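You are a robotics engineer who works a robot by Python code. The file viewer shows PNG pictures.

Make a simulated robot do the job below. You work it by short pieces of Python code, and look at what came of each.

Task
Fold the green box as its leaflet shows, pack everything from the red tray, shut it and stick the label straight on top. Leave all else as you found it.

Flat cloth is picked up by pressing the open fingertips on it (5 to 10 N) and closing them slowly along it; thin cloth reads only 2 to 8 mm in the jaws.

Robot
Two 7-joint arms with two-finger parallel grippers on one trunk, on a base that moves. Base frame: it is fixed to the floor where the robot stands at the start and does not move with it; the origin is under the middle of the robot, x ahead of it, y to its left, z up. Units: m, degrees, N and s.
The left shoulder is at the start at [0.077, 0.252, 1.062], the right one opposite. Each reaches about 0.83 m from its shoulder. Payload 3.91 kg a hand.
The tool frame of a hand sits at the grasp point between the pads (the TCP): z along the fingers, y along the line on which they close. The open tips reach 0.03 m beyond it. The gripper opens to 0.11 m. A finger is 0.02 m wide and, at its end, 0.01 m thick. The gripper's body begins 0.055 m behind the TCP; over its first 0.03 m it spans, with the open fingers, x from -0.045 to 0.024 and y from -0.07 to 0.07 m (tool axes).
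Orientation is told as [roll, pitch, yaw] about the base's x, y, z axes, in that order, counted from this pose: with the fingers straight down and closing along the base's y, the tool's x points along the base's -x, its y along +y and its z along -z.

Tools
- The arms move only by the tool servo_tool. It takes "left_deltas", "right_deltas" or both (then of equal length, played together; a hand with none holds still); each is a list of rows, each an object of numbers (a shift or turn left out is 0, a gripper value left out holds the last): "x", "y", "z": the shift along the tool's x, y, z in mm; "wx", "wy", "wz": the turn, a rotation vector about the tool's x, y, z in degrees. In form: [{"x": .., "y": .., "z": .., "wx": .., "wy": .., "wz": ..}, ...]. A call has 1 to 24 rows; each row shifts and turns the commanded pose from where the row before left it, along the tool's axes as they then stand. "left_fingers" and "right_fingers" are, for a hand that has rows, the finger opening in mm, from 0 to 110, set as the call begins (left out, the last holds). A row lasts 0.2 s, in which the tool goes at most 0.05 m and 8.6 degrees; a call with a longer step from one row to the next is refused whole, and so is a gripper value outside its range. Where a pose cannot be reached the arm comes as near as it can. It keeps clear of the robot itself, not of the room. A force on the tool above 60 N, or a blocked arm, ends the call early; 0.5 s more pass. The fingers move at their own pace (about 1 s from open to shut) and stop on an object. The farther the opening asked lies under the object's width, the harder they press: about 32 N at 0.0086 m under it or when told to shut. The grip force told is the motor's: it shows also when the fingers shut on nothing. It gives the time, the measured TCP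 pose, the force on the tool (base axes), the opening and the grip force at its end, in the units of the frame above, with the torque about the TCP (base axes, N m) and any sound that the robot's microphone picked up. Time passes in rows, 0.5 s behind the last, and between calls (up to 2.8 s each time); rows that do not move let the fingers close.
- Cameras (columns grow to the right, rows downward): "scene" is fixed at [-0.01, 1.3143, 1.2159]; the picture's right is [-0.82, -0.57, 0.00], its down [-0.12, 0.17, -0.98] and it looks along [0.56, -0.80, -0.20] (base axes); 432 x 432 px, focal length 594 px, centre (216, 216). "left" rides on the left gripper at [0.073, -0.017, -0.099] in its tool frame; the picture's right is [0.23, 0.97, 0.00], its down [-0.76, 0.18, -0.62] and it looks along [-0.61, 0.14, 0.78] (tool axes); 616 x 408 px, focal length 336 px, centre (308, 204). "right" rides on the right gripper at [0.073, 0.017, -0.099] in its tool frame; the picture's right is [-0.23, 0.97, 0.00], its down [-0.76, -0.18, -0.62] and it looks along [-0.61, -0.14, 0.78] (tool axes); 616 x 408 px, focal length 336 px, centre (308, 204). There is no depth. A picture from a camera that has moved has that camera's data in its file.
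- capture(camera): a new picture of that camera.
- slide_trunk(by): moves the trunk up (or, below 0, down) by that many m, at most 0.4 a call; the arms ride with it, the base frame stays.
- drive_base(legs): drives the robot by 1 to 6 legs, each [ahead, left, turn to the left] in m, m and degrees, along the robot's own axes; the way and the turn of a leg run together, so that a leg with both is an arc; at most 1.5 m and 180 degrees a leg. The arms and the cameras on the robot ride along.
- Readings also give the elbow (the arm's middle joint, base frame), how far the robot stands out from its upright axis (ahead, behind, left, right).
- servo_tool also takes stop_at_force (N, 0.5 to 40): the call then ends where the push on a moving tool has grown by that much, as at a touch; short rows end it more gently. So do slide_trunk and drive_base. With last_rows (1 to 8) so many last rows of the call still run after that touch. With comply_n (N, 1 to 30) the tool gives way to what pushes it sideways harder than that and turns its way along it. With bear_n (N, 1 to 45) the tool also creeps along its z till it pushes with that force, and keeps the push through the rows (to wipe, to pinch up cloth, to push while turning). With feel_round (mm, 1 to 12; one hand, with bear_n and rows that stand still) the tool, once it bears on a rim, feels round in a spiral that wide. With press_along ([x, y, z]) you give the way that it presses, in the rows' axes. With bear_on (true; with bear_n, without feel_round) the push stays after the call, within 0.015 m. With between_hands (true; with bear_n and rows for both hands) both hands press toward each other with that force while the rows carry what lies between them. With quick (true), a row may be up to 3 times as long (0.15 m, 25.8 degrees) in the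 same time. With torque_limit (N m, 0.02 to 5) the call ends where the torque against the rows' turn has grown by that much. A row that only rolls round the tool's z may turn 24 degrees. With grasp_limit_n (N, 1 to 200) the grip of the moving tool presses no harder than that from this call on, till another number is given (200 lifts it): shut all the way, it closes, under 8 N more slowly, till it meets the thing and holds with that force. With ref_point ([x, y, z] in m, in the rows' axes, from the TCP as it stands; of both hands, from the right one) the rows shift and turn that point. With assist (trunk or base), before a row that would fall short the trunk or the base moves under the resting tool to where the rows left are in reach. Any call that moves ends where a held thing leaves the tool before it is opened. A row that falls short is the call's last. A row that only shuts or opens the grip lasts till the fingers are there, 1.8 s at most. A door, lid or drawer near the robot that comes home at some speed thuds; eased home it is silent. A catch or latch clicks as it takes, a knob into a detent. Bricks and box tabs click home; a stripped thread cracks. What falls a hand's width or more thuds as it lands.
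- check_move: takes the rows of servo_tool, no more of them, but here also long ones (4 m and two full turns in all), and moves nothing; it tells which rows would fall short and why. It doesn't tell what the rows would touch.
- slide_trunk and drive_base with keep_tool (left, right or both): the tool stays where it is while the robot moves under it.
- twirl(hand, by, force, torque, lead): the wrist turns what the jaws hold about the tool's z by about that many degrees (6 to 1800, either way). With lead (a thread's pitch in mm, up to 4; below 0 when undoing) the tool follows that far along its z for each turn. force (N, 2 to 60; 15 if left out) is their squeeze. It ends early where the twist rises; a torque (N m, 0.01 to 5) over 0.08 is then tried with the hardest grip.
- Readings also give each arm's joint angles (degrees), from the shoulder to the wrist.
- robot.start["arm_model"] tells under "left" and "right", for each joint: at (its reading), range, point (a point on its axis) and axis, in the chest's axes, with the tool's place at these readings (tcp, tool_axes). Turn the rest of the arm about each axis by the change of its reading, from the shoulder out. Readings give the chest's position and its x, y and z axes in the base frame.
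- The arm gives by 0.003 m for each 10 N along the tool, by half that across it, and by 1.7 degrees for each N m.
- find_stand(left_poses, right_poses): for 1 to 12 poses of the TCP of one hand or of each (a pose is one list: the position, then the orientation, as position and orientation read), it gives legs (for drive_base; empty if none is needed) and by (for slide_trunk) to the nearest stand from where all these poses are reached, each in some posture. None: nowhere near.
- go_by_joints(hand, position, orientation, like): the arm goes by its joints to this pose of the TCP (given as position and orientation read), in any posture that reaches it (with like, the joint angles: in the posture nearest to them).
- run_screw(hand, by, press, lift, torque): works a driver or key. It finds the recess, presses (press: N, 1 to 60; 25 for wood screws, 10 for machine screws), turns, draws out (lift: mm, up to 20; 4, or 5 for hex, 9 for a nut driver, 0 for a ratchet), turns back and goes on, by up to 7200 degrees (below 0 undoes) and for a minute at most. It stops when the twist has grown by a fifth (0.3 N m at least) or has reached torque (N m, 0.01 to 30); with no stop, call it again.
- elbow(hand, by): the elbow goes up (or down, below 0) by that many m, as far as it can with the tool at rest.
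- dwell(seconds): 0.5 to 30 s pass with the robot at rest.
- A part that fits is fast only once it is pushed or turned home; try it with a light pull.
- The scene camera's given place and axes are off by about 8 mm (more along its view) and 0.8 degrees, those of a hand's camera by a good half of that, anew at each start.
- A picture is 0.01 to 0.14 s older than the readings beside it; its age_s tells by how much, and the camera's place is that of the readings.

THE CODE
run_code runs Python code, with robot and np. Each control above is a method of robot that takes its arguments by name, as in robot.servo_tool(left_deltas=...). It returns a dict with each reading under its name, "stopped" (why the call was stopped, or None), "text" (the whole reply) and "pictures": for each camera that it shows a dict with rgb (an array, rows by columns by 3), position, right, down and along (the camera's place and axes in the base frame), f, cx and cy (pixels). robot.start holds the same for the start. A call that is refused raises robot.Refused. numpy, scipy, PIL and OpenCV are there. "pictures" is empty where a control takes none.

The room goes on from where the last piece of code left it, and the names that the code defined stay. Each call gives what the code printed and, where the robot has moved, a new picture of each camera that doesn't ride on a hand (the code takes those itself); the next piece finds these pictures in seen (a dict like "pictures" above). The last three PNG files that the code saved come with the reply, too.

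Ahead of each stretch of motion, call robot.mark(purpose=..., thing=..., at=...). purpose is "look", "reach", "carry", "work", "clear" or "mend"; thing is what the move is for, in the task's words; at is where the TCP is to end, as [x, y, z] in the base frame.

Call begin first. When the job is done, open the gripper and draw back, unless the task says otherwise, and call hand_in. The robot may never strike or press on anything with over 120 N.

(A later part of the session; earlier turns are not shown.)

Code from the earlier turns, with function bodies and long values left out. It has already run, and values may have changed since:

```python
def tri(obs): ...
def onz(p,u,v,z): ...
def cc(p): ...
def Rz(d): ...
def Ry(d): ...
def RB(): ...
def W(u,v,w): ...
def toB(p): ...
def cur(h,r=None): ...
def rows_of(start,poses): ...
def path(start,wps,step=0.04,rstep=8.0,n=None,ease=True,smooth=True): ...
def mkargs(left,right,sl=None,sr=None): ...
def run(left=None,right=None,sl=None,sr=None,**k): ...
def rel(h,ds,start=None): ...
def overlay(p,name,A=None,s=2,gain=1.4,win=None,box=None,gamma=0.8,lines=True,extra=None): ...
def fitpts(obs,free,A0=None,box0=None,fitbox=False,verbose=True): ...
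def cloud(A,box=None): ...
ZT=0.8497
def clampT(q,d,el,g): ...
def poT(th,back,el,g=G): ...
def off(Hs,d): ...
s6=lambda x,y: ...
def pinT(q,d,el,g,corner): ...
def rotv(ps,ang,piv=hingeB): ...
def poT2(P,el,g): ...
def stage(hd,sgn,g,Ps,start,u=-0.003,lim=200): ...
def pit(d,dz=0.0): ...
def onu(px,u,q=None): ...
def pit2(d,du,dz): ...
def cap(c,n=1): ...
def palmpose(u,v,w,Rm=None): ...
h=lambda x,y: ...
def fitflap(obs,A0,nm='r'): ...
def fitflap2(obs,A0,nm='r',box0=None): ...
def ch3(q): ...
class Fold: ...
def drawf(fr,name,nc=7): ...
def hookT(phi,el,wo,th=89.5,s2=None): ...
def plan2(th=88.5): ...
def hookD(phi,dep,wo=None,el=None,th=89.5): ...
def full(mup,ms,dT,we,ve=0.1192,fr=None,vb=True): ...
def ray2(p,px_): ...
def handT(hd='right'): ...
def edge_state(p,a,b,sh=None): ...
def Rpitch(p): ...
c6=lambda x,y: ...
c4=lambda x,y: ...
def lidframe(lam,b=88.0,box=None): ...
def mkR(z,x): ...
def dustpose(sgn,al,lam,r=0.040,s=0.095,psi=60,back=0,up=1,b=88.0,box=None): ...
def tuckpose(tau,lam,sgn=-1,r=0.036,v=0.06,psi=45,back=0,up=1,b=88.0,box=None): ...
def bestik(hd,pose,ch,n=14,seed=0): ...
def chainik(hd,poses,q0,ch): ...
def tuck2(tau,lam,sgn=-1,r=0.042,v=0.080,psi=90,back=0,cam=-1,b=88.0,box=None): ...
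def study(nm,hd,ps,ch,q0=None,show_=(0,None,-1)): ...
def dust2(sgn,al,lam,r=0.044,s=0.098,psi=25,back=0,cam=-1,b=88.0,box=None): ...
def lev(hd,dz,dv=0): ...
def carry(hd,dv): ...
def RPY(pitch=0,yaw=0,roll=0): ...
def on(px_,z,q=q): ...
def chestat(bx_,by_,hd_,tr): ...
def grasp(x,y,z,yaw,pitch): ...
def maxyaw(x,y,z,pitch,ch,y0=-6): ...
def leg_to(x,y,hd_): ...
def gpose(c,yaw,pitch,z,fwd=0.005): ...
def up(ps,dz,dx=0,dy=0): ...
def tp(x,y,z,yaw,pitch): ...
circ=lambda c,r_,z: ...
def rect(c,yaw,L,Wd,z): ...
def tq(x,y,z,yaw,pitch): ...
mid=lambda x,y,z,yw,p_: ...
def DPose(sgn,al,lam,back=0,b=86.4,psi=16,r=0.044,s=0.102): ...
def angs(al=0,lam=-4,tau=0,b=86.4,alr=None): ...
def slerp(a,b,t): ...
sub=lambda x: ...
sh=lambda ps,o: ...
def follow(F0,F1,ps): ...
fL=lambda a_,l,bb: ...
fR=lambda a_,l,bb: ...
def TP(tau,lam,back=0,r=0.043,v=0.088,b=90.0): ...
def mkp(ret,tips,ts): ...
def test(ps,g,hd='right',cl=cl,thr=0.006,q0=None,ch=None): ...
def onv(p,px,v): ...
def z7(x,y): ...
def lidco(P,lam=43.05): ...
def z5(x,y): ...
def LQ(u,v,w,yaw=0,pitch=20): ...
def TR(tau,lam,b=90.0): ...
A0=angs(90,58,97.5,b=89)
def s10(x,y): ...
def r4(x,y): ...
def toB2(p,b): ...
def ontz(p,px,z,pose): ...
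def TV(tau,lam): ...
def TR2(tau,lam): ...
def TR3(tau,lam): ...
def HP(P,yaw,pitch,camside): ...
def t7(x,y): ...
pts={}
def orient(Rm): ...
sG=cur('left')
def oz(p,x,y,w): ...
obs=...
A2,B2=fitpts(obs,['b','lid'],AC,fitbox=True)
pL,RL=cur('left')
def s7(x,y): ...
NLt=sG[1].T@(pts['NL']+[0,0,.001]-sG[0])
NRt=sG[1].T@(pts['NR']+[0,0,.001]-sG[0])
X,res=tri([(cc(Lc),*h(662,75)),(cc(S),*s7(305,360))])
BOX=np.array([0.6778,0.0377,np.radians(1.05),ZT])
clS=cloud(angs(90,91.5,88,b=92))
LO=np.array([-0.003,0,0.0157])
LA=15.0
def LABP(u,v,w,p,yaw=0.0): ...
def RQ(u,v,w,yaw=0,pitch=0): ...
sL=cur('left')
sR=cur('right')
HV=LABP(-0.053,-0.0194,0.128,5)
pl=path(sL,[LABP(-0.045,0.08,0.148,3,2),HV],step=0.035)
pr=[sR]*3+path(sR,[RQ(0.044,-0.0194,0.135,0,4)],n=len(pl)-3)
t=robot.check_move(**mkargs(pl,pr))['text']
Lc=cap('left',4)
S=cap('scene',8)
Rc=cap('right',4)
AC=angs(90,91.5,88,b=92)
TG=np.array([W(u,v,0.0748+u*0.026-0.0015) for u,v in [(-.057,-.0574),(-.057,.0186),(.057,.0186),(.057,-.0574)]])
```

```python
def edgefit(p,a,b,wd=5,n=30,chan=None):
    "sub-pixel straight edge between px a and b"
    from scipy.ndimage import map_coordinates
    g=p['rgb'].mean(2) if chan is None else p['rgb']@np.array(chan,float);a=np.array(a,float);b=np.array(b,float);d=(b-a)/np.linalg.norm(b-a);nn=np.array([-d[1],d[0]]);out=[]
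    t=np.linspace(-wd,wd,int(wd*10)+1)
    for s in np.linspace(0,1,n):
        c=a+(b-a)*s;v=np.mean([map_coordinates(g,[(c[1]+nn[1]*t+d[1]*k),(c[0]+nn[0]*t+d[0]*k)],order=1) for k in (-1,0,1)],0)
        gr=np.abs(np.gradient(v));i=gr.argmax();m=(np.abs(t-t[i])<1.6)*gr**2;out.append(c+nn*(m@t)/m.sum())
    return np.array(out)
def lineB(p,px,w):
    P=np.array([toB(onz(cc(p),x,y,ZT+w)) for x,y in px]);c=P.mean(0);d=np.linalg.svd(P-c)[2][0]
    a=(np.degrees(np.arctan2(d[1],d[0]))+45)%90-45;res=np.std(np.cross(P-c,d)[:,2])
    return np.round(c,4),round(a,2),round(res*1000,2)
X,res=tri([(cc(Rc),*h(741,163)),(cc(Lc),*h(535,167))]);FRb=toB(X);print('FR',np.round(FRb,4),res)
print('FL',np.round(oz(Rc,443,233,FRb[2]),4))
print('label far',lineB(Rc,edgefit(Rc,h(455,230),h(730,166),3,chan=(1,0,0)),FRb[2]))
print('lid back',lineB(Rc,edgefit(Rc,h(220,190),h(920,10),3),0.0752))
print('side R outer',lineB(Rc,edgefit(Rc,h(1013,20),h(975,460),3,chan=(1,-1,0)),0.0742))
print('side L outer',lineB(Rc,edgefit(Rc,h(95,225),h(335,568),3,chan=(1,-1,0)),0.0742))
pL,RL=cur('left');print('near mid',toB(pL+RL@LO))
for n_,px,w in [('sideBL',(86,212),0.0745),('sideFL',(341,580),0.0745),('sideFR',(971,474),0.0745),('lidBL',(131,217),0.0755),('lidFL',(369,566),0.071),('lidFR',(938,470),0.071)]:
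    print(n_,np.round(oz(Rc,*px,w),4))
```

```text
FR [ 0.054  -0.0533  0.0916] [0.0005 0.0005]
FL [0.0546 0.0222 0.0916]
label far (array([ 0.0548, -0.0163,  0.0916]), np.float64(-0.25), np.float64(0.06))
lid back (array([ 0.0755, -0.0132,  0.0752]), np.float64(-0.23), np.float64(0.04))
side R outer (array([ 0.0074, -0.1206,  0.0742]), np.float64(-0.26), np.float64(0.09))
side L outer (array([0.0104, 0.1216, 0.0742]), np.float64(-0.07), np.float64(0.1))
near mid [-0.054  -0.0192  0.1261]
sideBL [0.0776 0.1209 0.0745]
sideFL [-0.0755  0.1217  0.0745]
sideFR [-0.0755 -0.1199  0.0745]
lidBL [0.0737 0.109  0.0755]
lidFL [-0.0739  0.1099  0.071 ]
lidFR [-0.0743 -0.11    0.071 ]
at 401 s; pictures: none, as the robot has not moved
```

```python
print('right edge near',oz(Rc,800,538,0.1235),'mid',oz(Rc,783,420,0.117))
sL=cur('left');sR=cur('right')
ref=LABP(-0.054,-0.0192,0.1261,5)
def LM(u,v,w,p): return follow(ref,LABP(u,v,w,p),sL)
V0=-0.0227
pl=[LM(-0.0532,-0.0205,0.123,5),LM(-0.0518,V0,0.117,5),LM(-0.0513,V0,0.112,5),LM(-0.0513,V0,0.108,5),LM(-0.0528,V0,0.104,5.5),LM(-0.0541,V0,0.100,6),LM(-0.0549,V0,0.096,7),LM(-0.0553,V0,0.0925,8)]
pr=path(sR,[RQ(0.042,-0.0194,0.100,0,4)],n=len(pl))
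test(pl,0.0,'left',clS,0.015)
robot.mark(purpose='carry',thing='label',at=[float(x) for x in pl[-1][0]])
r=run(left=pl,right=pr);cmdL=pl[-1]
Lc=cap('left',4);Rc=cap('right',4)
overlay(Lc,'L0.png',AC,s=2,lines=False,extra=[TG])
overlay(Rc,'R0.png',AC,s=2,lines=False,gain=1.0,extra=[TG])
```

```text
right edge near [-0.0404 -0.0523  0.1235] mid [-0.0039 -0.0523  0.117 ]
0 [-0.039 -0.021  0.122] [  92.   17. -105.  121.  -24.  -94.    8.] 0.0 [0.5  0.36 1.04] []
1 [-0.037 -0.023  0.116] [  92.   16. -105.  120.  -24.  -94.    8.] 0.0 [0.5  0.36 1.03] []
2 [-0.037 -0.023  0.111] [  92.   16. -106.  120.  -25.  -94.    9.] 0.0 [0.5  0.36 1.03] []
3 [-0.037 -0.023  0.107] [  91.   16. -106.  119.  -25.  -93.    9.] 0.0 [0.5  0.36 1.03] []
4 [-0.038 -0.023  0.103] [  91.   16. -106.  119.  -25.  -93.    9.] 0.0 [0.5  0.36 1.03] []
5 [-0.04  -0.023  0.099] [  91.   16. -106.  119.  -25.  -93.    9.] 0.0 [0.5  0.36 1.03] []
6 [-0.04  -0.023  0.094] [  90.   16. -106.  119.  -24.  -93.   10.] 0.0 [0.49 0.36 1.02] ['f-/lid 13', 'F-/f 12', 'F-/lid 12', 'F-/tuck 13']
7 [-0.041 -0.023  0.091] [  90.   16. -106.  119.  -23.  -93.   10.] 0.0 [0.49 0.36 1.02] ['f-/f 15', 'f-/lid 9', 'f-/tuck 14', 'F-/f 9', 'F-/lid 9', 'F-/tuck 10']
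t 403.4 stopped None
  left [0.6081, 0.0219, 0.9455] [82.2, -2.4, -103.9] [0.9, 0.2, -0.7] 0.0003 32.1 q [89.5, 16.6, -105.1, 119.4, -23.4, -92.5, 9.1] elb [0.4934, 0.3623, 1.0177]
  right [0.7155, 0.0185, 0.9824] [-0.3, 3.8, -179.1] [0.1, -0.1, -1.1] 0.0 25.2 q [106.4, 9.7, -76.2, 72.9, -104.2, 97.4, 60.2] elb [0.5316, -0.2348, 1.1244]
   ["left joints allow a turn about the tool's z of: [150.0, -230.0]", "right joints allow a turn about the tool's z of: [120.0, -230.0]", 'stops so far: 1, the hardest at 104 N']
   left err mm [-0.4  1.2  1.4] deg [-0.3  0.4 -0.2] tipB [-0.0413 -0.0224  0.0917] F_B [ 0.9  0.2 -0.7]
   right err mm [-2.6 -0.5  2.8] deg [ 0.3  0.2 -0.1] tipB [ 0.0393 -0.0197  0.1028] F_B [ 0.1 -0.1 -1.1]
at 403 s; pictures: scene, L0.png, R0.png
```

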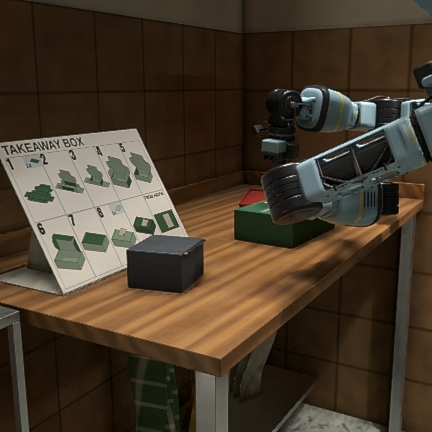

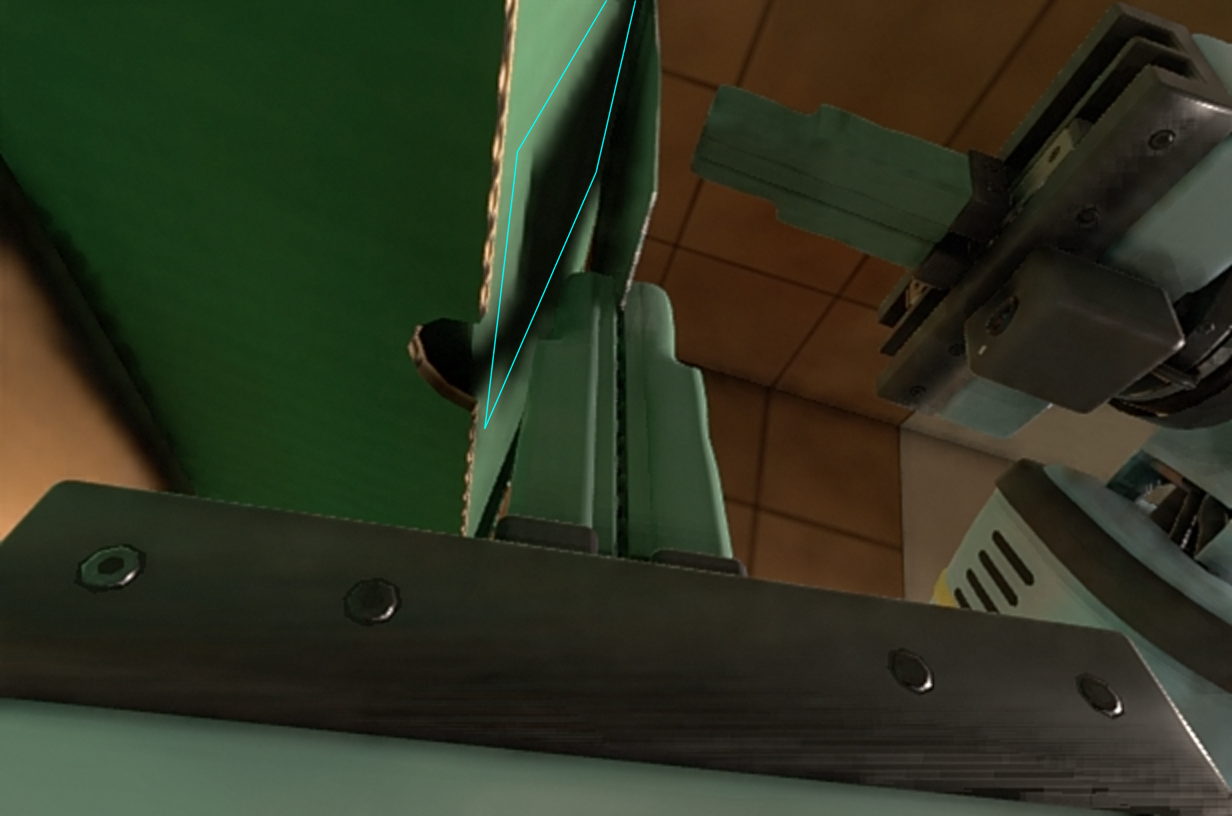

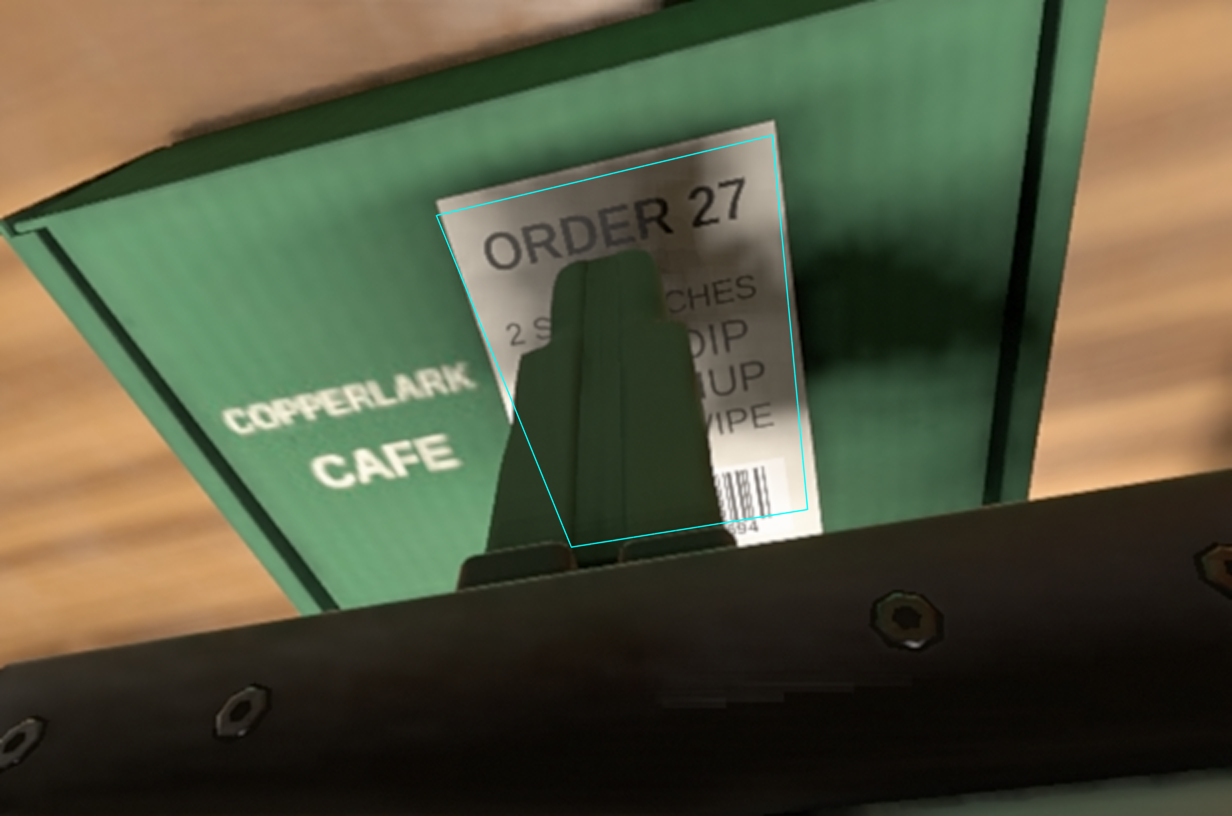

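```python
print('FR',np.round(oz(Rc,775,121,0.0748),4),'FL',np.round(oz(Rc,436,199,0.0748),4))
print('label far',lineB(Rc,edgefit(Rc,h(448,196),h(765,123),3,chan=(1,-1,0)),0.0748))
print('lid back',lineB(Rc,edgefit(Rc,h(150,197),h(830,15),3),0.0752))
print('side R outer',lineB(Rc,edgefit(Rc,h(1104,20),h(1031,490),3,chan=(1,-1,0)),0.0742))
print('side L outer',lineB(Rc,edgefit(Rc,h(10,245),h(290,595),3,chan=(1,-1,0)),0.0742))
print('right edge',oz(Rc,823,533,0.091),oz(Rc,797,300,0.079))
```

```text
FR [ 0.0599 -0.0581  0.0748] FL [0.0607 0.0173 0.0748]
label far (array([ 0.0605, -0.0215,  0.0748]), np.float64(-0.25), np.float64(0.03))
lid back (array([0.0772, 0.0009, 0.0752]), np.float64(0.19), np.float64(0.03))
side R outer (array([ 0.0101, -0.1213,  0.0742]), np.float64(-0.23), np.float64(0.06))
side L outer (array([0.0162, 0.1197, 0.0742]), np.float64(0.04), np.float64(0.09))
right edge [-0.0473 -0.0579  0.091 ] [ 0.0197 -0.0586  0.079 ]
at 403 s; pictures: none, as the robot has not moved
```

```python
pr=path(cur('right'),[RQ(0.0425,-0.0204,0.0795,0,1.5)],n=3)
robot.mark(purpose='work',thing='label',at=[float(x) for x in RQ(0.0425,-0.0204,0.0745,0,1.5)[0]])
r=run(right=pr)
r=run(right=[cur('right')]*5,bear_n=8,bear_on=True)
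Lc=cap('left',4);Rc=cap('right',4)
overlay(Lc,'L0.png',AC,s=2,lines=False,extra=[TG])
overlay(Rc,'R0.png',AC,s=2,lines=False,gain=1.0,extra=[TG])
```

```text
t 404.4 stopped None
  left [0.6083, 0.0221, 0.9456] [82.2, -2.3, -103.9] [-0.1, 1.0, -0.4] 0.0003 32.1 q [89.6, 16.7, -105.1, 119.4, -23.4, -92.5, 9.0] elb [0.4934, 0.3623, 1.0177]
  right [0.7208, 0.0193, 0.9591] [-0.3, 1.9, -178.7] [0.3, 0.1, 0.3] 0.0 25.2 q [104.8, 8.7, -77.0, 69.1, -104.2, 96.1, 57.2] elb [0.5268, -0.2297, 1.116]
   ["right joints allow a turn about the tool's z of: [120.0, -230.0]", 'stops so far: 1, the hardest at 104 N']
   right err mm [ 0.9  1.2 -0.1] deg [ 0.3 -0.4  0.3] tipB [ 0.0436 -0.019   0.0794] F_B [0.3 0.1 0.3]
t 405.6 stopped None
  left [0.6081, 0.022, 0.9454] [82.1, -2.1, -103.8] [0.7, -0.2, -0.1] 0.0003 32.2 q [89.6, 16.7, -105.1, 119.3, -23.3, -92.4, 9.0] elb [0.4934, 0.3623, 1.0177]
  right [0.7193, 0.018, 0.9553] [-0.4, 1.8, -178.6] [-0.7, 0.0, 8.3] 0.0 25.1 q [104.4, 8.7, -77.2, 69.0, -104.5, 95.7, 57.2] elb [0.5312, -0.2312, 1.114]
   ["right joints allow a turn about the tool's z of: [120.0, -230.0]", 'stops so far: 1, the hardest at 104 N']
   right err mm [-1.5 -1.3 -3.8] deg [0.1 0.1 0.1] tipB [ 0.0421 -0.0202  0.0756] F_B [-0.7  0.   8.3]
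at 406 s; pictures: scene, L0.png, R0.png
```

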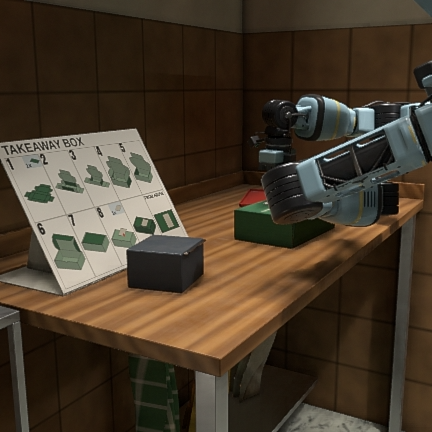

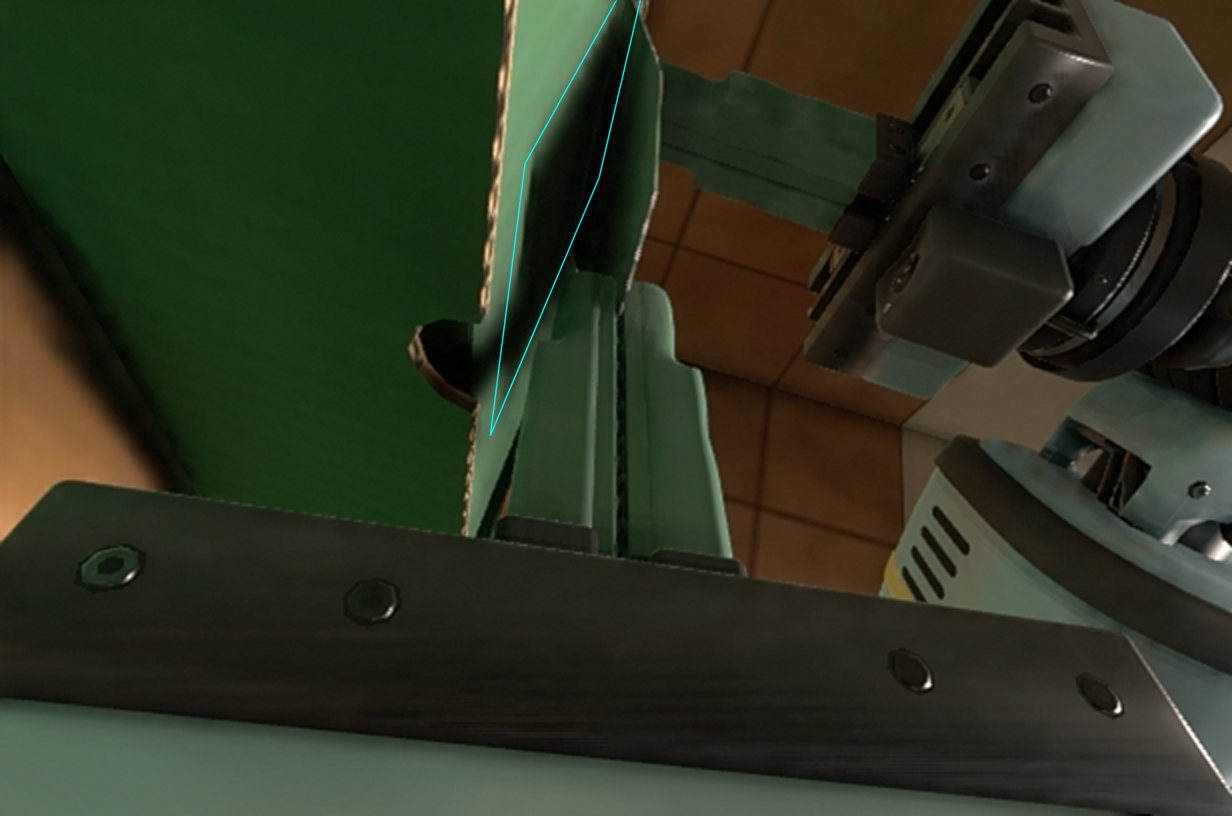

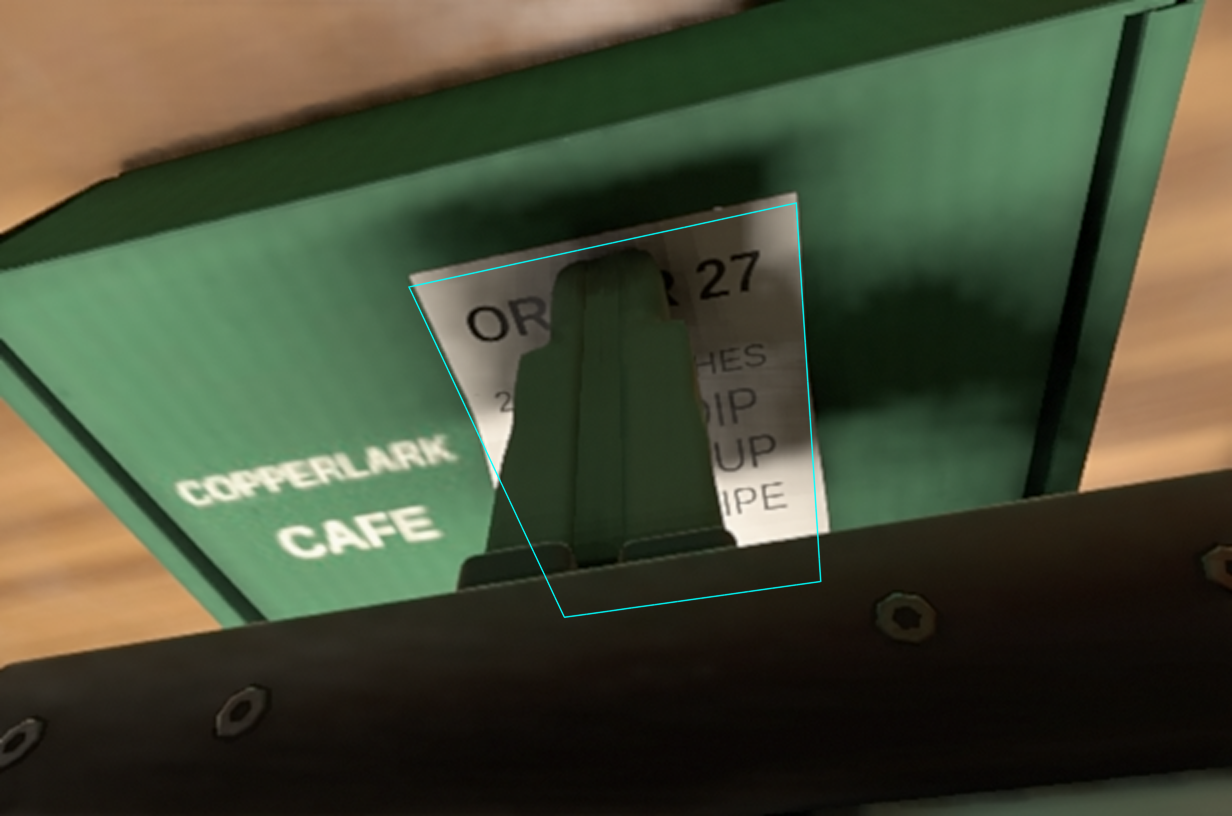

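```python
sL=cur('left');zl=sL[1][:,2]
pl=[up(sL,0.0005),(sL[0]-zl*0.010+[0,0,.0005],sL[1]),(sL[0]-zl*0.028,sL[1])]
LEnd=HP(W(-0.05,0.20,0.145),-50,14,1)
pl+=path(pl[-1],[HP(W(-0.08,0.01,0.112),-22,9,1),HP(W(-0.07,0.11,0.135),-38,12,1),LEnd],step=0.04)
test(pl,0.008,'left',clS,0.01)
t=robot.check_move(left_deltas=rows_of(sL,pl))['text'];print(t);assert t.startswith('every')
robot.mark(purpose='clear',thing='label',at=[float(x) for x in pl[-1][0]])
r=run(left=pl,left_fingers=8)
Lc=cap('left',4);Rc=cap('right',4);S=cap('scene',6)
overlay(Lc,'L0.png',AC,s=2,lines=False,extra=[TG])
overlay(Rc,'R0.png',AC,s=2,lines=False,gain=1.0,extra=[TG])
```

```text
0 [-0.041 -0.022  0.092] [  90.   17. -105.  120.  -23.  -92.    9.] 0.0 [0.49 0.37 1.02] ['f-/lid 7', 'F-/f 6', 'F-/lid 7', 'F-/tuck 7']
1 [-0.051 -0.02   0.093] [  89.   17. -106.  121.  -24.  -94.    8.] 0.0 [0.49 0.37 1.02] ['f-/lid 8', 'F-/f 6']
2 [-0.068 -0.015  0.095] [  89.   17. -106.  124.  -25.  -97.    8.] 0.0 [0.49 0.37 1.02] []
3 [-0.075 -0.005  0.103] [  91.   21. -107.  129.  -24.  -94.    7.] 0.0 [0.49 0.39 1.03] []
4 [-0.08   0.018  0.115] [  95.   29. -109.  135.  -24.  -86.    6.] 0.0 [0.48 0.43 1.05] []
5 [-0.078  0.049  0.124] [  99.   39. -111.  139.  -23.  -74.    8.] 0.0 [0.46 0.49 1.08] []
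6 [-0.074  0.084  0.131] [ 103.   51. -113.  141.  -24.  -59.    9.] 0.0 [0.42 0.54 1.11] []
7 [-0.069  0.117  0.136] [ 107.   61. -114.  140.  -25.  -43.   10.] 0.0 [0.38 0.58 1.13] []
8 [-0.063  0.15   0.141] [ 109.   70. -113.  137.  -27.  -27.   12.] 0.0 [0.33 0.6  1.14] []
9 [-0.054  0.183  0.144] [ 107.   77. -108.  132.  -33.  -11.   17.] 0.0 [0.3  0.61 1.14] []
10 [-0.05   0.2    0.145] [ 98.  79. -96. 129. -36.  -3.  20.] 0.0 [0.28 0.62 1.14] []
every row is in reach
t 408.6 stopped None
  left [0.6041, 0.2586, 1.0038] [76.0, 0.1, -140.1] [1.1, 0.2, -0.8] 0.0084 0.1 q [100.6, 79.0, -99.1, 129.5, -43.0, -2.9, 26.9] elb [0.2862, 0.6167, 1.1361]
  right [0.7193, 0.0182, 0.9553] [-0.1, 1.8, -178.6] [-0.6, -1.4, 9.7] 0.0 24.8 q [104.4, 8.4, -77.3, 68.5, -104.5, 95.8, 57.0] elb [0.5318, -0.2279, 1.1118]
   ["left joints allow a turn about the tool's z of: [240.0, -270.0]", 'stops so far: 1, the hardest at 104 N']
   left err mm [-1.3 -0.4  1.8] deg [ 0.1 -0.1 -0.1] tipB [-0.0514  0.1996  0.1468] F_B [ 1.1  0.2 -0.8]
at 409 s; pictures: scene, L0.png, R0.png
```

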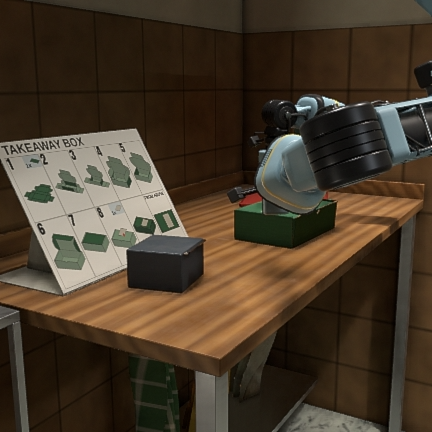

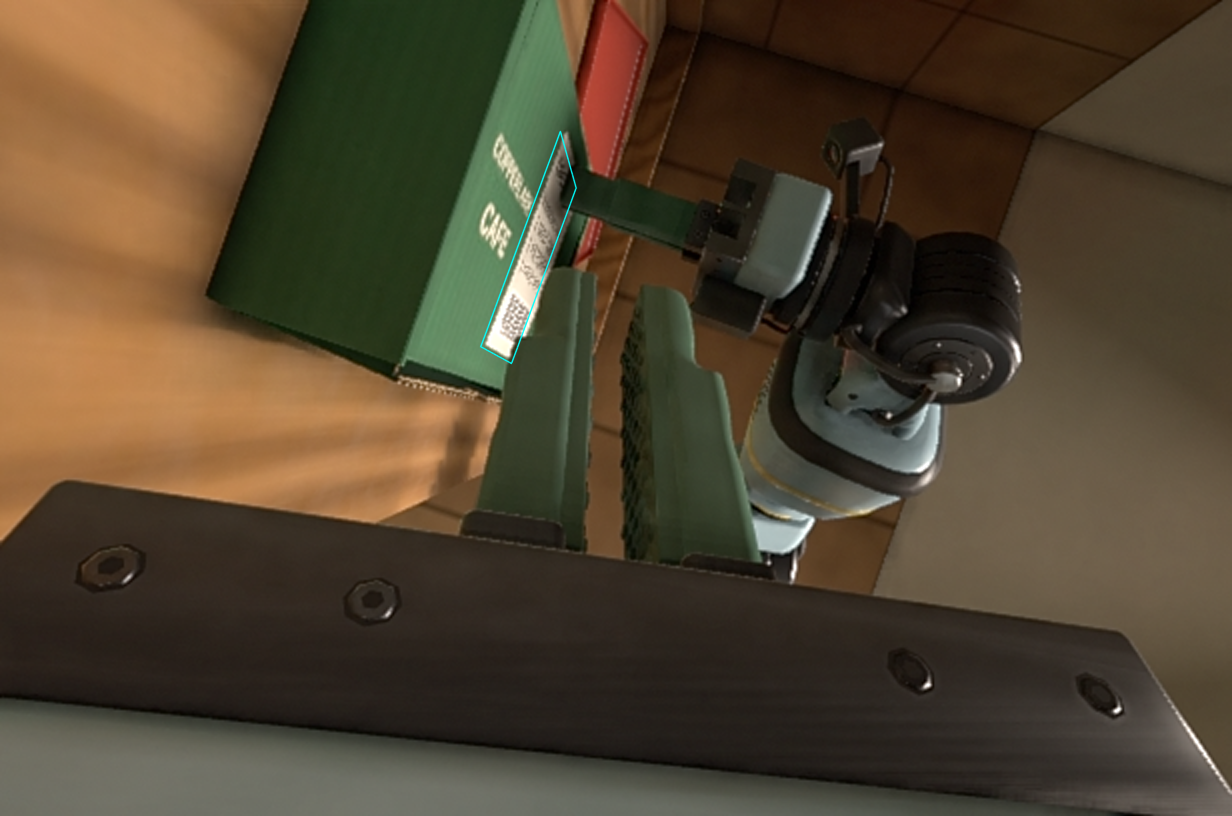

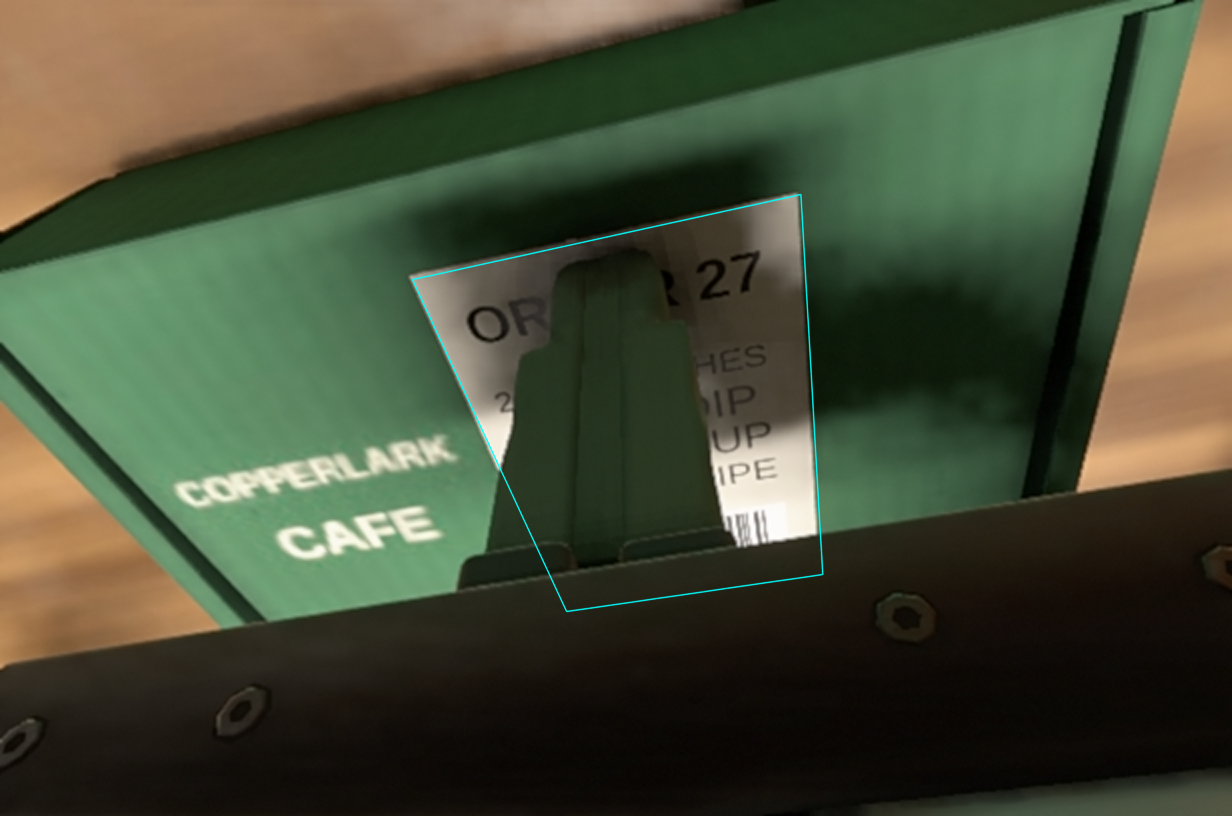

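```python
Rref=Rc
pr=rel('right',[(-2,0,0),(-4,0,0),(-4,0,0),(-3,0,0)])
robot.mark(purpose='work',thing='label',at=[float(x) for x in pr[-1][0]])
r=run(right=pr,bear_n=8,bear_on=True)
Lc=cap('left',4);Rc=cap('right',4)
overlay(Rc,'R0.png',AC,s=2,lines=False,gain=1.0,extra=[TG])
overlay(Lc,'L0.png',AC,s=5,win=(190,30,330,220),lines=False,extra=[TG])
```

```text
t 409.7 stopped None
  left [0.6057, 0.2586, 1.0034] [76.1, 0.0, -140.1] [-0.3, -0.1, -0.5] 0.0084 0.3 q [100.4, 78.9, -99.0, 129.5, -43.0, -3.0, 26.9] elb [0.2864, 0.6176, 1.1353]
  right [0.7106, 0.0183, 0.9556] [0.0, 2.0, -178.7] [5.5, -0.2, 8.7] 0.0 24.9 q [103.9, 9.8, -77.3, 72.5, -104.5, 96.2, 59.5] elb [0.5284, -0.2348, 1.1132]
   ["right joints allow a turn about the tool's z of: [120.0, -230.0]", 'stops so far: 1, the hardest at 104 N']
   right err mm [4.3 0.3 0.3] deg [-0.1 -0.2 -0.1] tipB [ 0.0335 -0.02    0.0759] F_B [ 5.5 -0.3  8.7]
at 410 s; pictures: scene, R0.png, L0.png
```

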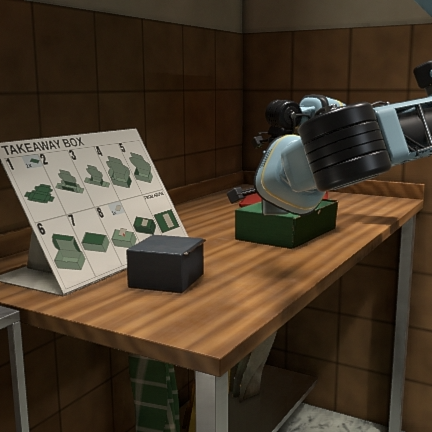

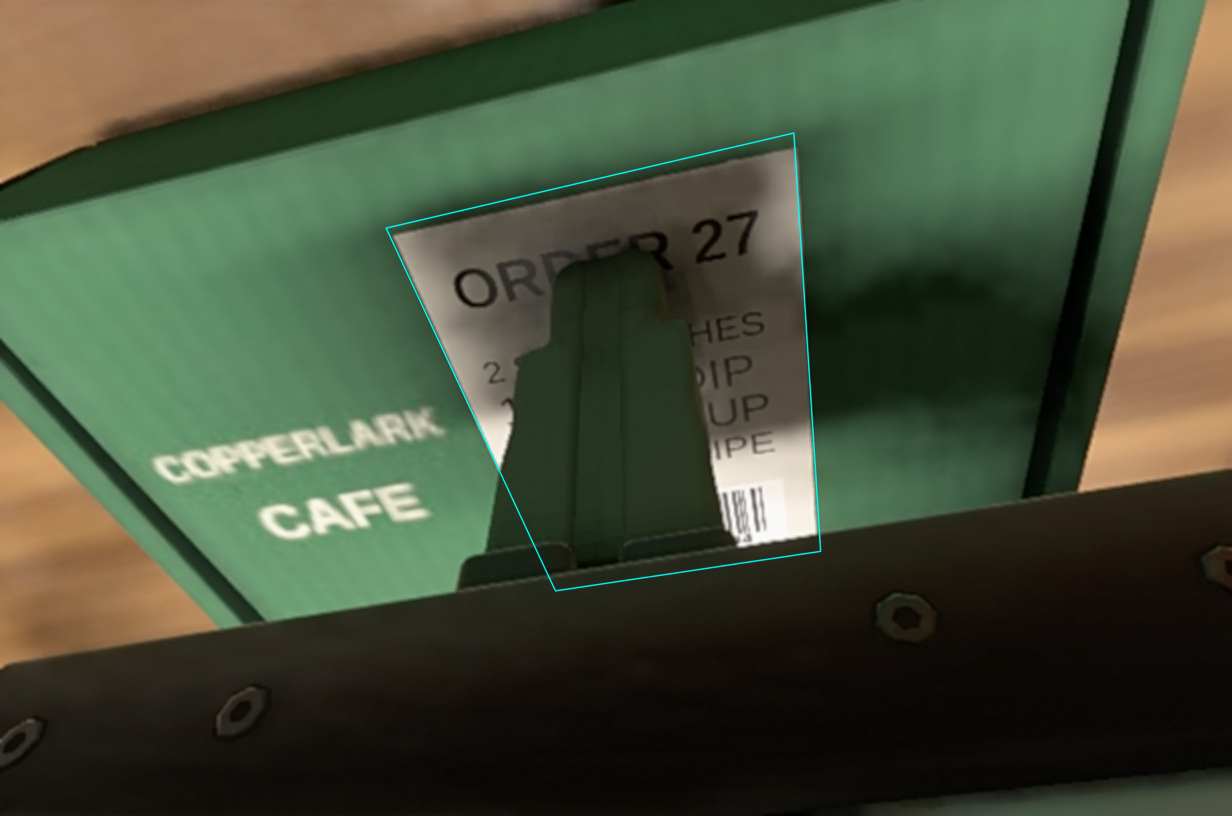

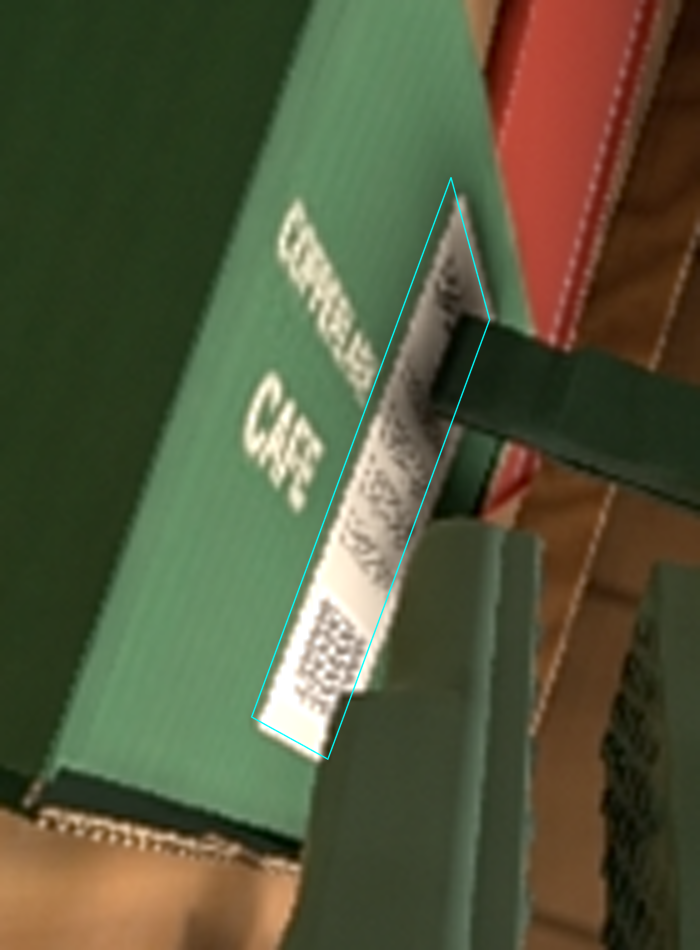

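```python
print('before far',lineB(Rref,edgefit(Rref,h(420,274),h(520,253),3,chan=(1,-1,0)),0.0748),lineB(Rref,edgefit(Rref,h(700,215),h(790,195),3,chan=(1,-1,0)),0.0748))
print('before back',lineB(Rref,edgefit(Rref,h(30,263),h(1100,22),3),0.0752))
print('now far',lineB(Rc,edgefit(Rc,h(402,234),h(788,151),3,chan=(1,-1,0)),0.0748))
print('now back',lineB(Rc,edgefit(Rc,h(30,213),h(880,6),3),0.0752))
print('before corners',oz(Rref,409,275,0.0748),oz(Rref,797,193,0.0748),'now',oz(Rc,392,236,0.0748),oz(Rc,797,148,0.0748))
```

```text
before far (array([0.0584, 0.0063, 0.0748]), np.float64(-0.46), np.float64(0.03)) (array([ 0.058 , -0.0471,  0.0748]), np.float64(-0.43), np.float64(0.05))
before back (array([ 0.0763, -0.0142,  0.0752]), np.float64(-0.46), np.float64(0.22))
now far (array([ 0.0554, -0.0208,  0.0748]), np.float64(-0.71), np.float64(0.04))
now back (array([0.074 , 0.0007, 0.0752]), np.float64(-0.32), np.float64(0.1))
before corners [0.0582 0.0189 0.0748] [ 0.0576 -0.0566  0.0748] now [0.0554 0.0182 0.0748] [ 0.0545 -0.0577  0.0748]
at 410 s; pictures: none, as the robot has not moved
```

```python
pr=rel('right',[(-3,0,0)]+[(-5.5,0,-0.14)]*14+[(-3,0,0),(0,0,0)])
robot.mark(purpose='work',thing='label',at=[float(x) for x in pr[-1][0]])
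r=run(right=pr,bear_n=7)
Lc=cap('left',4);Rc=cap('right',4)
overlay(Rc,'R0.png',AC,s=2,lines=False,gain=1.0,extra=[TG])
overlay(Lc,'L0.png',AC,s=5,win=(190,30,330,220),lines=False,extra=[TG])
```

```text
t 413.3 stopped None
  left [0.6058, 0.2587, 1.0033] [76.1, 0.0, -140.1] [-0.3, -1.3, 0.0] 0.0084 0.0 q [100.5, 78.9, -99.0, 129.5, -42.9, -3.0, 26.9] elb [0.289, 0.6141, 1.1412]
  right [0.6249, 0.0161, 0.9544] [0.0, 1.8, -178.7] [2.7, 0.6, 5.6] 0.0 24.8 q [100.9, 16.3, -77.2, 95.3, -103.6, 99.5, 75.1] elb [0.5199, -0.2729, 1.099]
   ["right joints allow a turn about the tool's z of: [100.0, -240.0]", 'stops so far: 1, the hardest at 104 N']
   right err mm [-2.7 -0.6  0.8] deg [-0.   0.2 -0. ] tipB [-0.0523 -0.0206  0.0747] F_B [2.7 0.6 5.6]
at 413 s; pictures: scene, R0.png, L0.png
```

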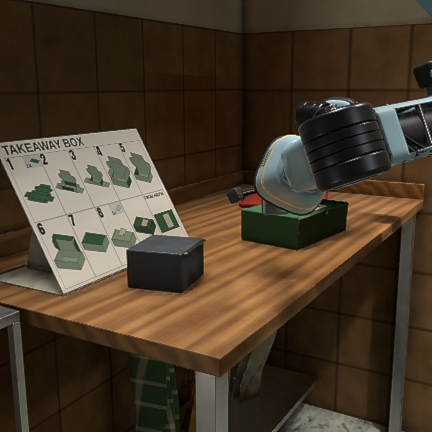

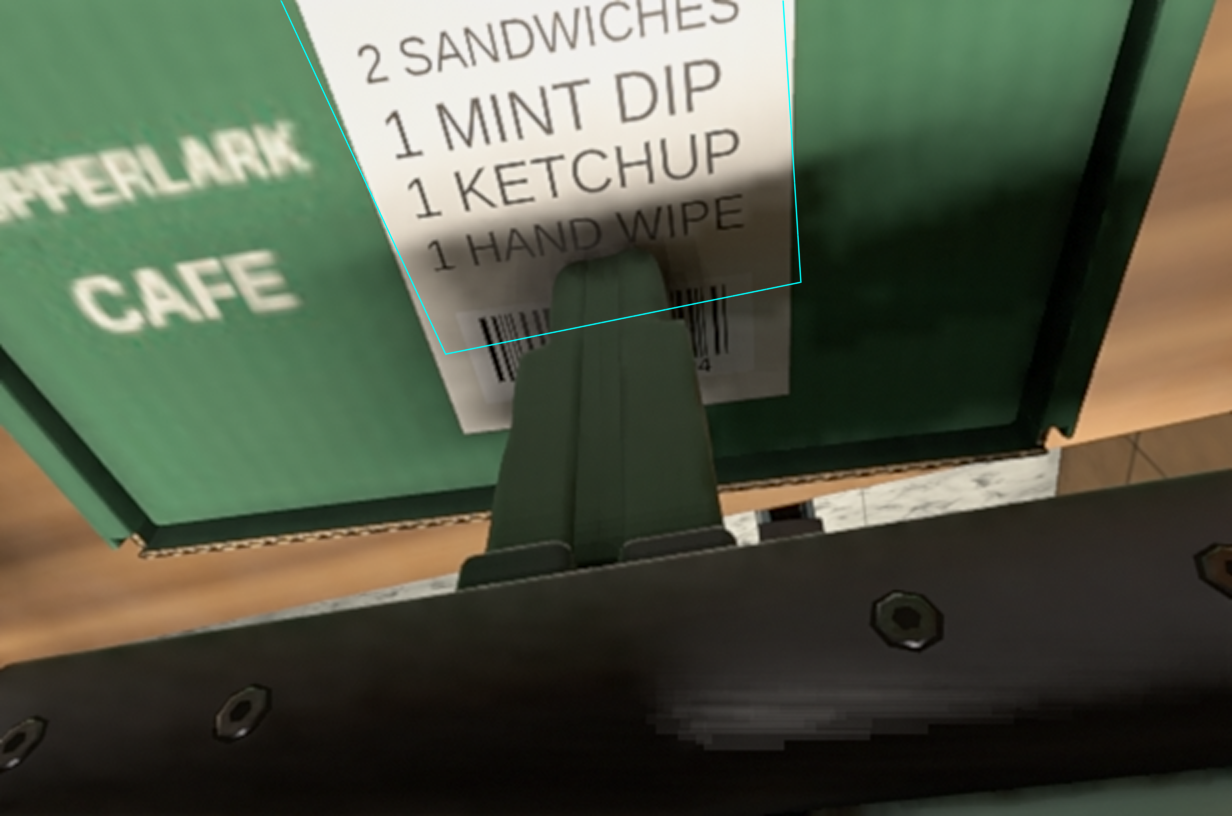

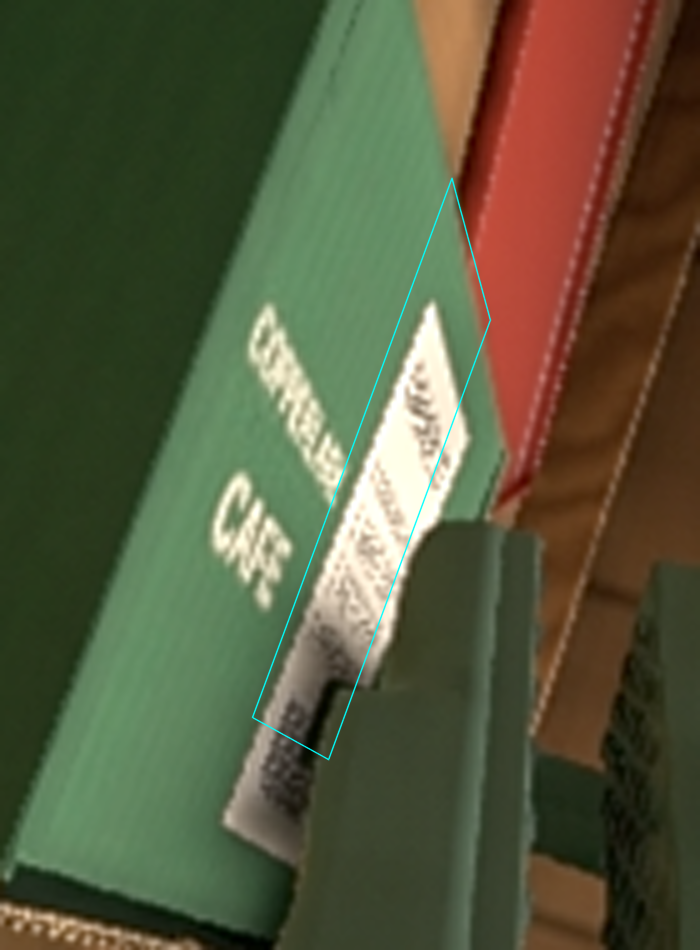

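```python
for n_,px,w in [('labNL',(464,434),0.0728),('labNR',(790,394),0.0728),('labL',(298,0),0.0745),('labR',(795,0),0.0745),('sideFL',(115,548),0.0745),('sideFR',(1071,437),0.0745),('lidFL',(157,526),0.072),('lidFR',(1017,424),0.072)]:
    print(n_,np.round(oz(Rc,*px,w),4))
print('label L',lineB(Rc,edgefit(Rc,h(302,10),h(460,424),3,chan=(1,-1,0)),0.0738))
print('label R',lineB(Rc,edgefit(Rc,h(795,10),h(790,385),3,chan=(1,-1,0)),0.0738))
print('side R outer',lineB(Rc,edgefit(Rc,h(1212,10),h(1078,420),3,chan=(1,-1,0)),0.0742))
print('side L outer',lineB(Rc,edgefit(Rc,h(5,425),h(108,541),3,chan=(1,-1,0)),0.0742))
print('lid front',lineB(Rc,edgefit(Rc,h(170,524),h(480,488),3),0.072))
```

```text
labNL [-0.0781  0.0223  0.0728]
labNR [-0.0837 -0.0531  0.0728]
labL [0.0102 0.0157 0.0745]
labR [-0.0069 -0.0589  0.0745]
sideFL [-0.0927  0.1255  0.0745]
sideFR [-0.1096 -0.1158  0.0745]
lidFL [-0.0899  0.1124  0.072 ]
lidFR [-0.1051 -0.1044  0.072 ]
label L (array([-0.0276,  0.0189,  0.0738]), np.float64(-3.67), np.float64(0.02))
label R (array([-0.0404, -0.0562,  0.0738]), np.float64(-4.71), np.float64(0.08))
side R outer (array([-0.0587, -0.1196,  0.0742]), np.float64(-4.13), np.float64(0.06))
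side L outer (array([-0.07  ,  0.125 ,  0.0742]), np.float64(-4.64), np.float64(0.07))
lid front (array([-0.0926,  0.066 ,  0.072 ]), np.float64(-3.85), np.float64(0.06))
at 413 s; pictures: none, as the robot has not moved
```

```python
c=W(-0.0259,-0.0007,0);BOX=np.array([c[0],c[1],BOX[2]-np.radians(4.2),ZT]);print(BOX,np.degrees(BOX[2]))
clS=cloud(AC);TG=np.array([W(u,v,0.0748+u*0.02-0.001) for u,v in [(-.054,-.0567),(-.054,.0193),(.060,.0193),(.060,-.0567)]])
def RQ(u,v,w,yaw=0,pitch=1.5): return tq(*W(u,v,w),yaw+np.degrees(BOX[2]),pitch)
robot.mark(purpose='work',thing='label',at=[float(x) for x in RQ(-0.0435,-0.0187,0.074)[0]])
r=run(right=rel('right',[(0,0,8)]))
pr=path(cur('right'),[RQ(-0.0435,-0.0187,0.0795)],n=3)
r=run(right=pr,right_fingers=42)
r=run(right=[cur('right')]*5,bear_n=12)
Rc=cap('right',4);overlay(Rc,'R0.png',AC,s=2,lines=False,gain=1.2,extra=[TG])
```

```text
[ 0.6519  0.0365 -0.055   0.8497] -3.1500000000000004
t 413.9 stopped None
  left [0.6057, 0.2587, 1.0036] [76.1, 0.0, -140.1] [0.4, -0.5, 0.2] 0.0084 0.0 q [100.5, 78.9, -99.1, 129.5, -42.9, -3.0, 26.9] elb [0.289, 0.6141, 1.1412]
  right [0.6241, 0.0176, 0.9585] [0.0, 1.6, -178.6] [0.9, 0.9, 0.2] 0.0 25.3 q [101.3, 16.2, -76.9, 95.4, -103.0, 100.0, 75.4] elb [0.5253, -0.2726, 1.0987]
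   ["right joints allow a turn about the tool's z of: [100.0, -240.0]", 'stops so far: 1, the hardest at 104 N']
   right err mm [-0.9  1.5 -3.9] deg [-0.   0.2  0.1] tipB [-0.0259 -0.0204  0.0788] F_B [0.8 0.9 0.2]
t 415.0 stopped None
  left [0.6058, 0.2587, 1.0033] [76.0, 0.0, -140.1] [0.0, 0.1, -0.7] 0.0084 0.1 q [100.0, 78.8, -98.7, 129.5, -43.1, -3.0, 27.0] elb [0.289, 0.6141, 1.1412]
  right [0.6082, 0.0193, 0.9605] [0.0, 1.8, 176.8] [-0.5, -0.9, 0.2] 0.0422 0.0 q [101.8, 16.8, -78.0, 99.1, -102.0, 99.7, 83.4] elb [0.5208, -0.2751, 1.1038]
   ["right joints allow a turn about the tool's z of: [90.0, -250.0]", 'stops so far: 1, the hardest at 104 N']
   right err mm [ 1.6 -0.9  1.3] deg [-0.  -0.3 -0. ] tipB [-0.0418 -0.0196  0.0808] F_B [-0.4 -0.9  0.2]
t 416.1 stopped None
  left [0.6052, 0.2584, 1.0033] [76.0, 0.0, -140.1] [0.5, 0.4, -0.4] 0.0084 0.0 q [99.9, 78.8, -98.7, 129.4, -43.2, -3.0, 27.0] elb [0.2861, 0.616, 1.136]
  right [0.6078, 0.0183, 0.9525] [0.0, 1.9, 176.8] [-1.1, -1.9, 12.6] 0.042 0.0 q [101.2, 16.9, -78.6, 98.8, -102.9, 99.0, 83.0] elb [0.5237, -0.2756, 1.0979]
   ["right joints allow a turn about the tool's z of: [90.0, -250.0]", 'stops so far: 1, the hardest at 104 N']
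   right err mm [-0.3 -1.  -8. ] deg [-0.  -0.1 -0. ] tipB [-0.0421 -0.0206  0.0728] F_B [-1.  -2.  12.6]
at 416 s; pictures: scene, R0.png
```

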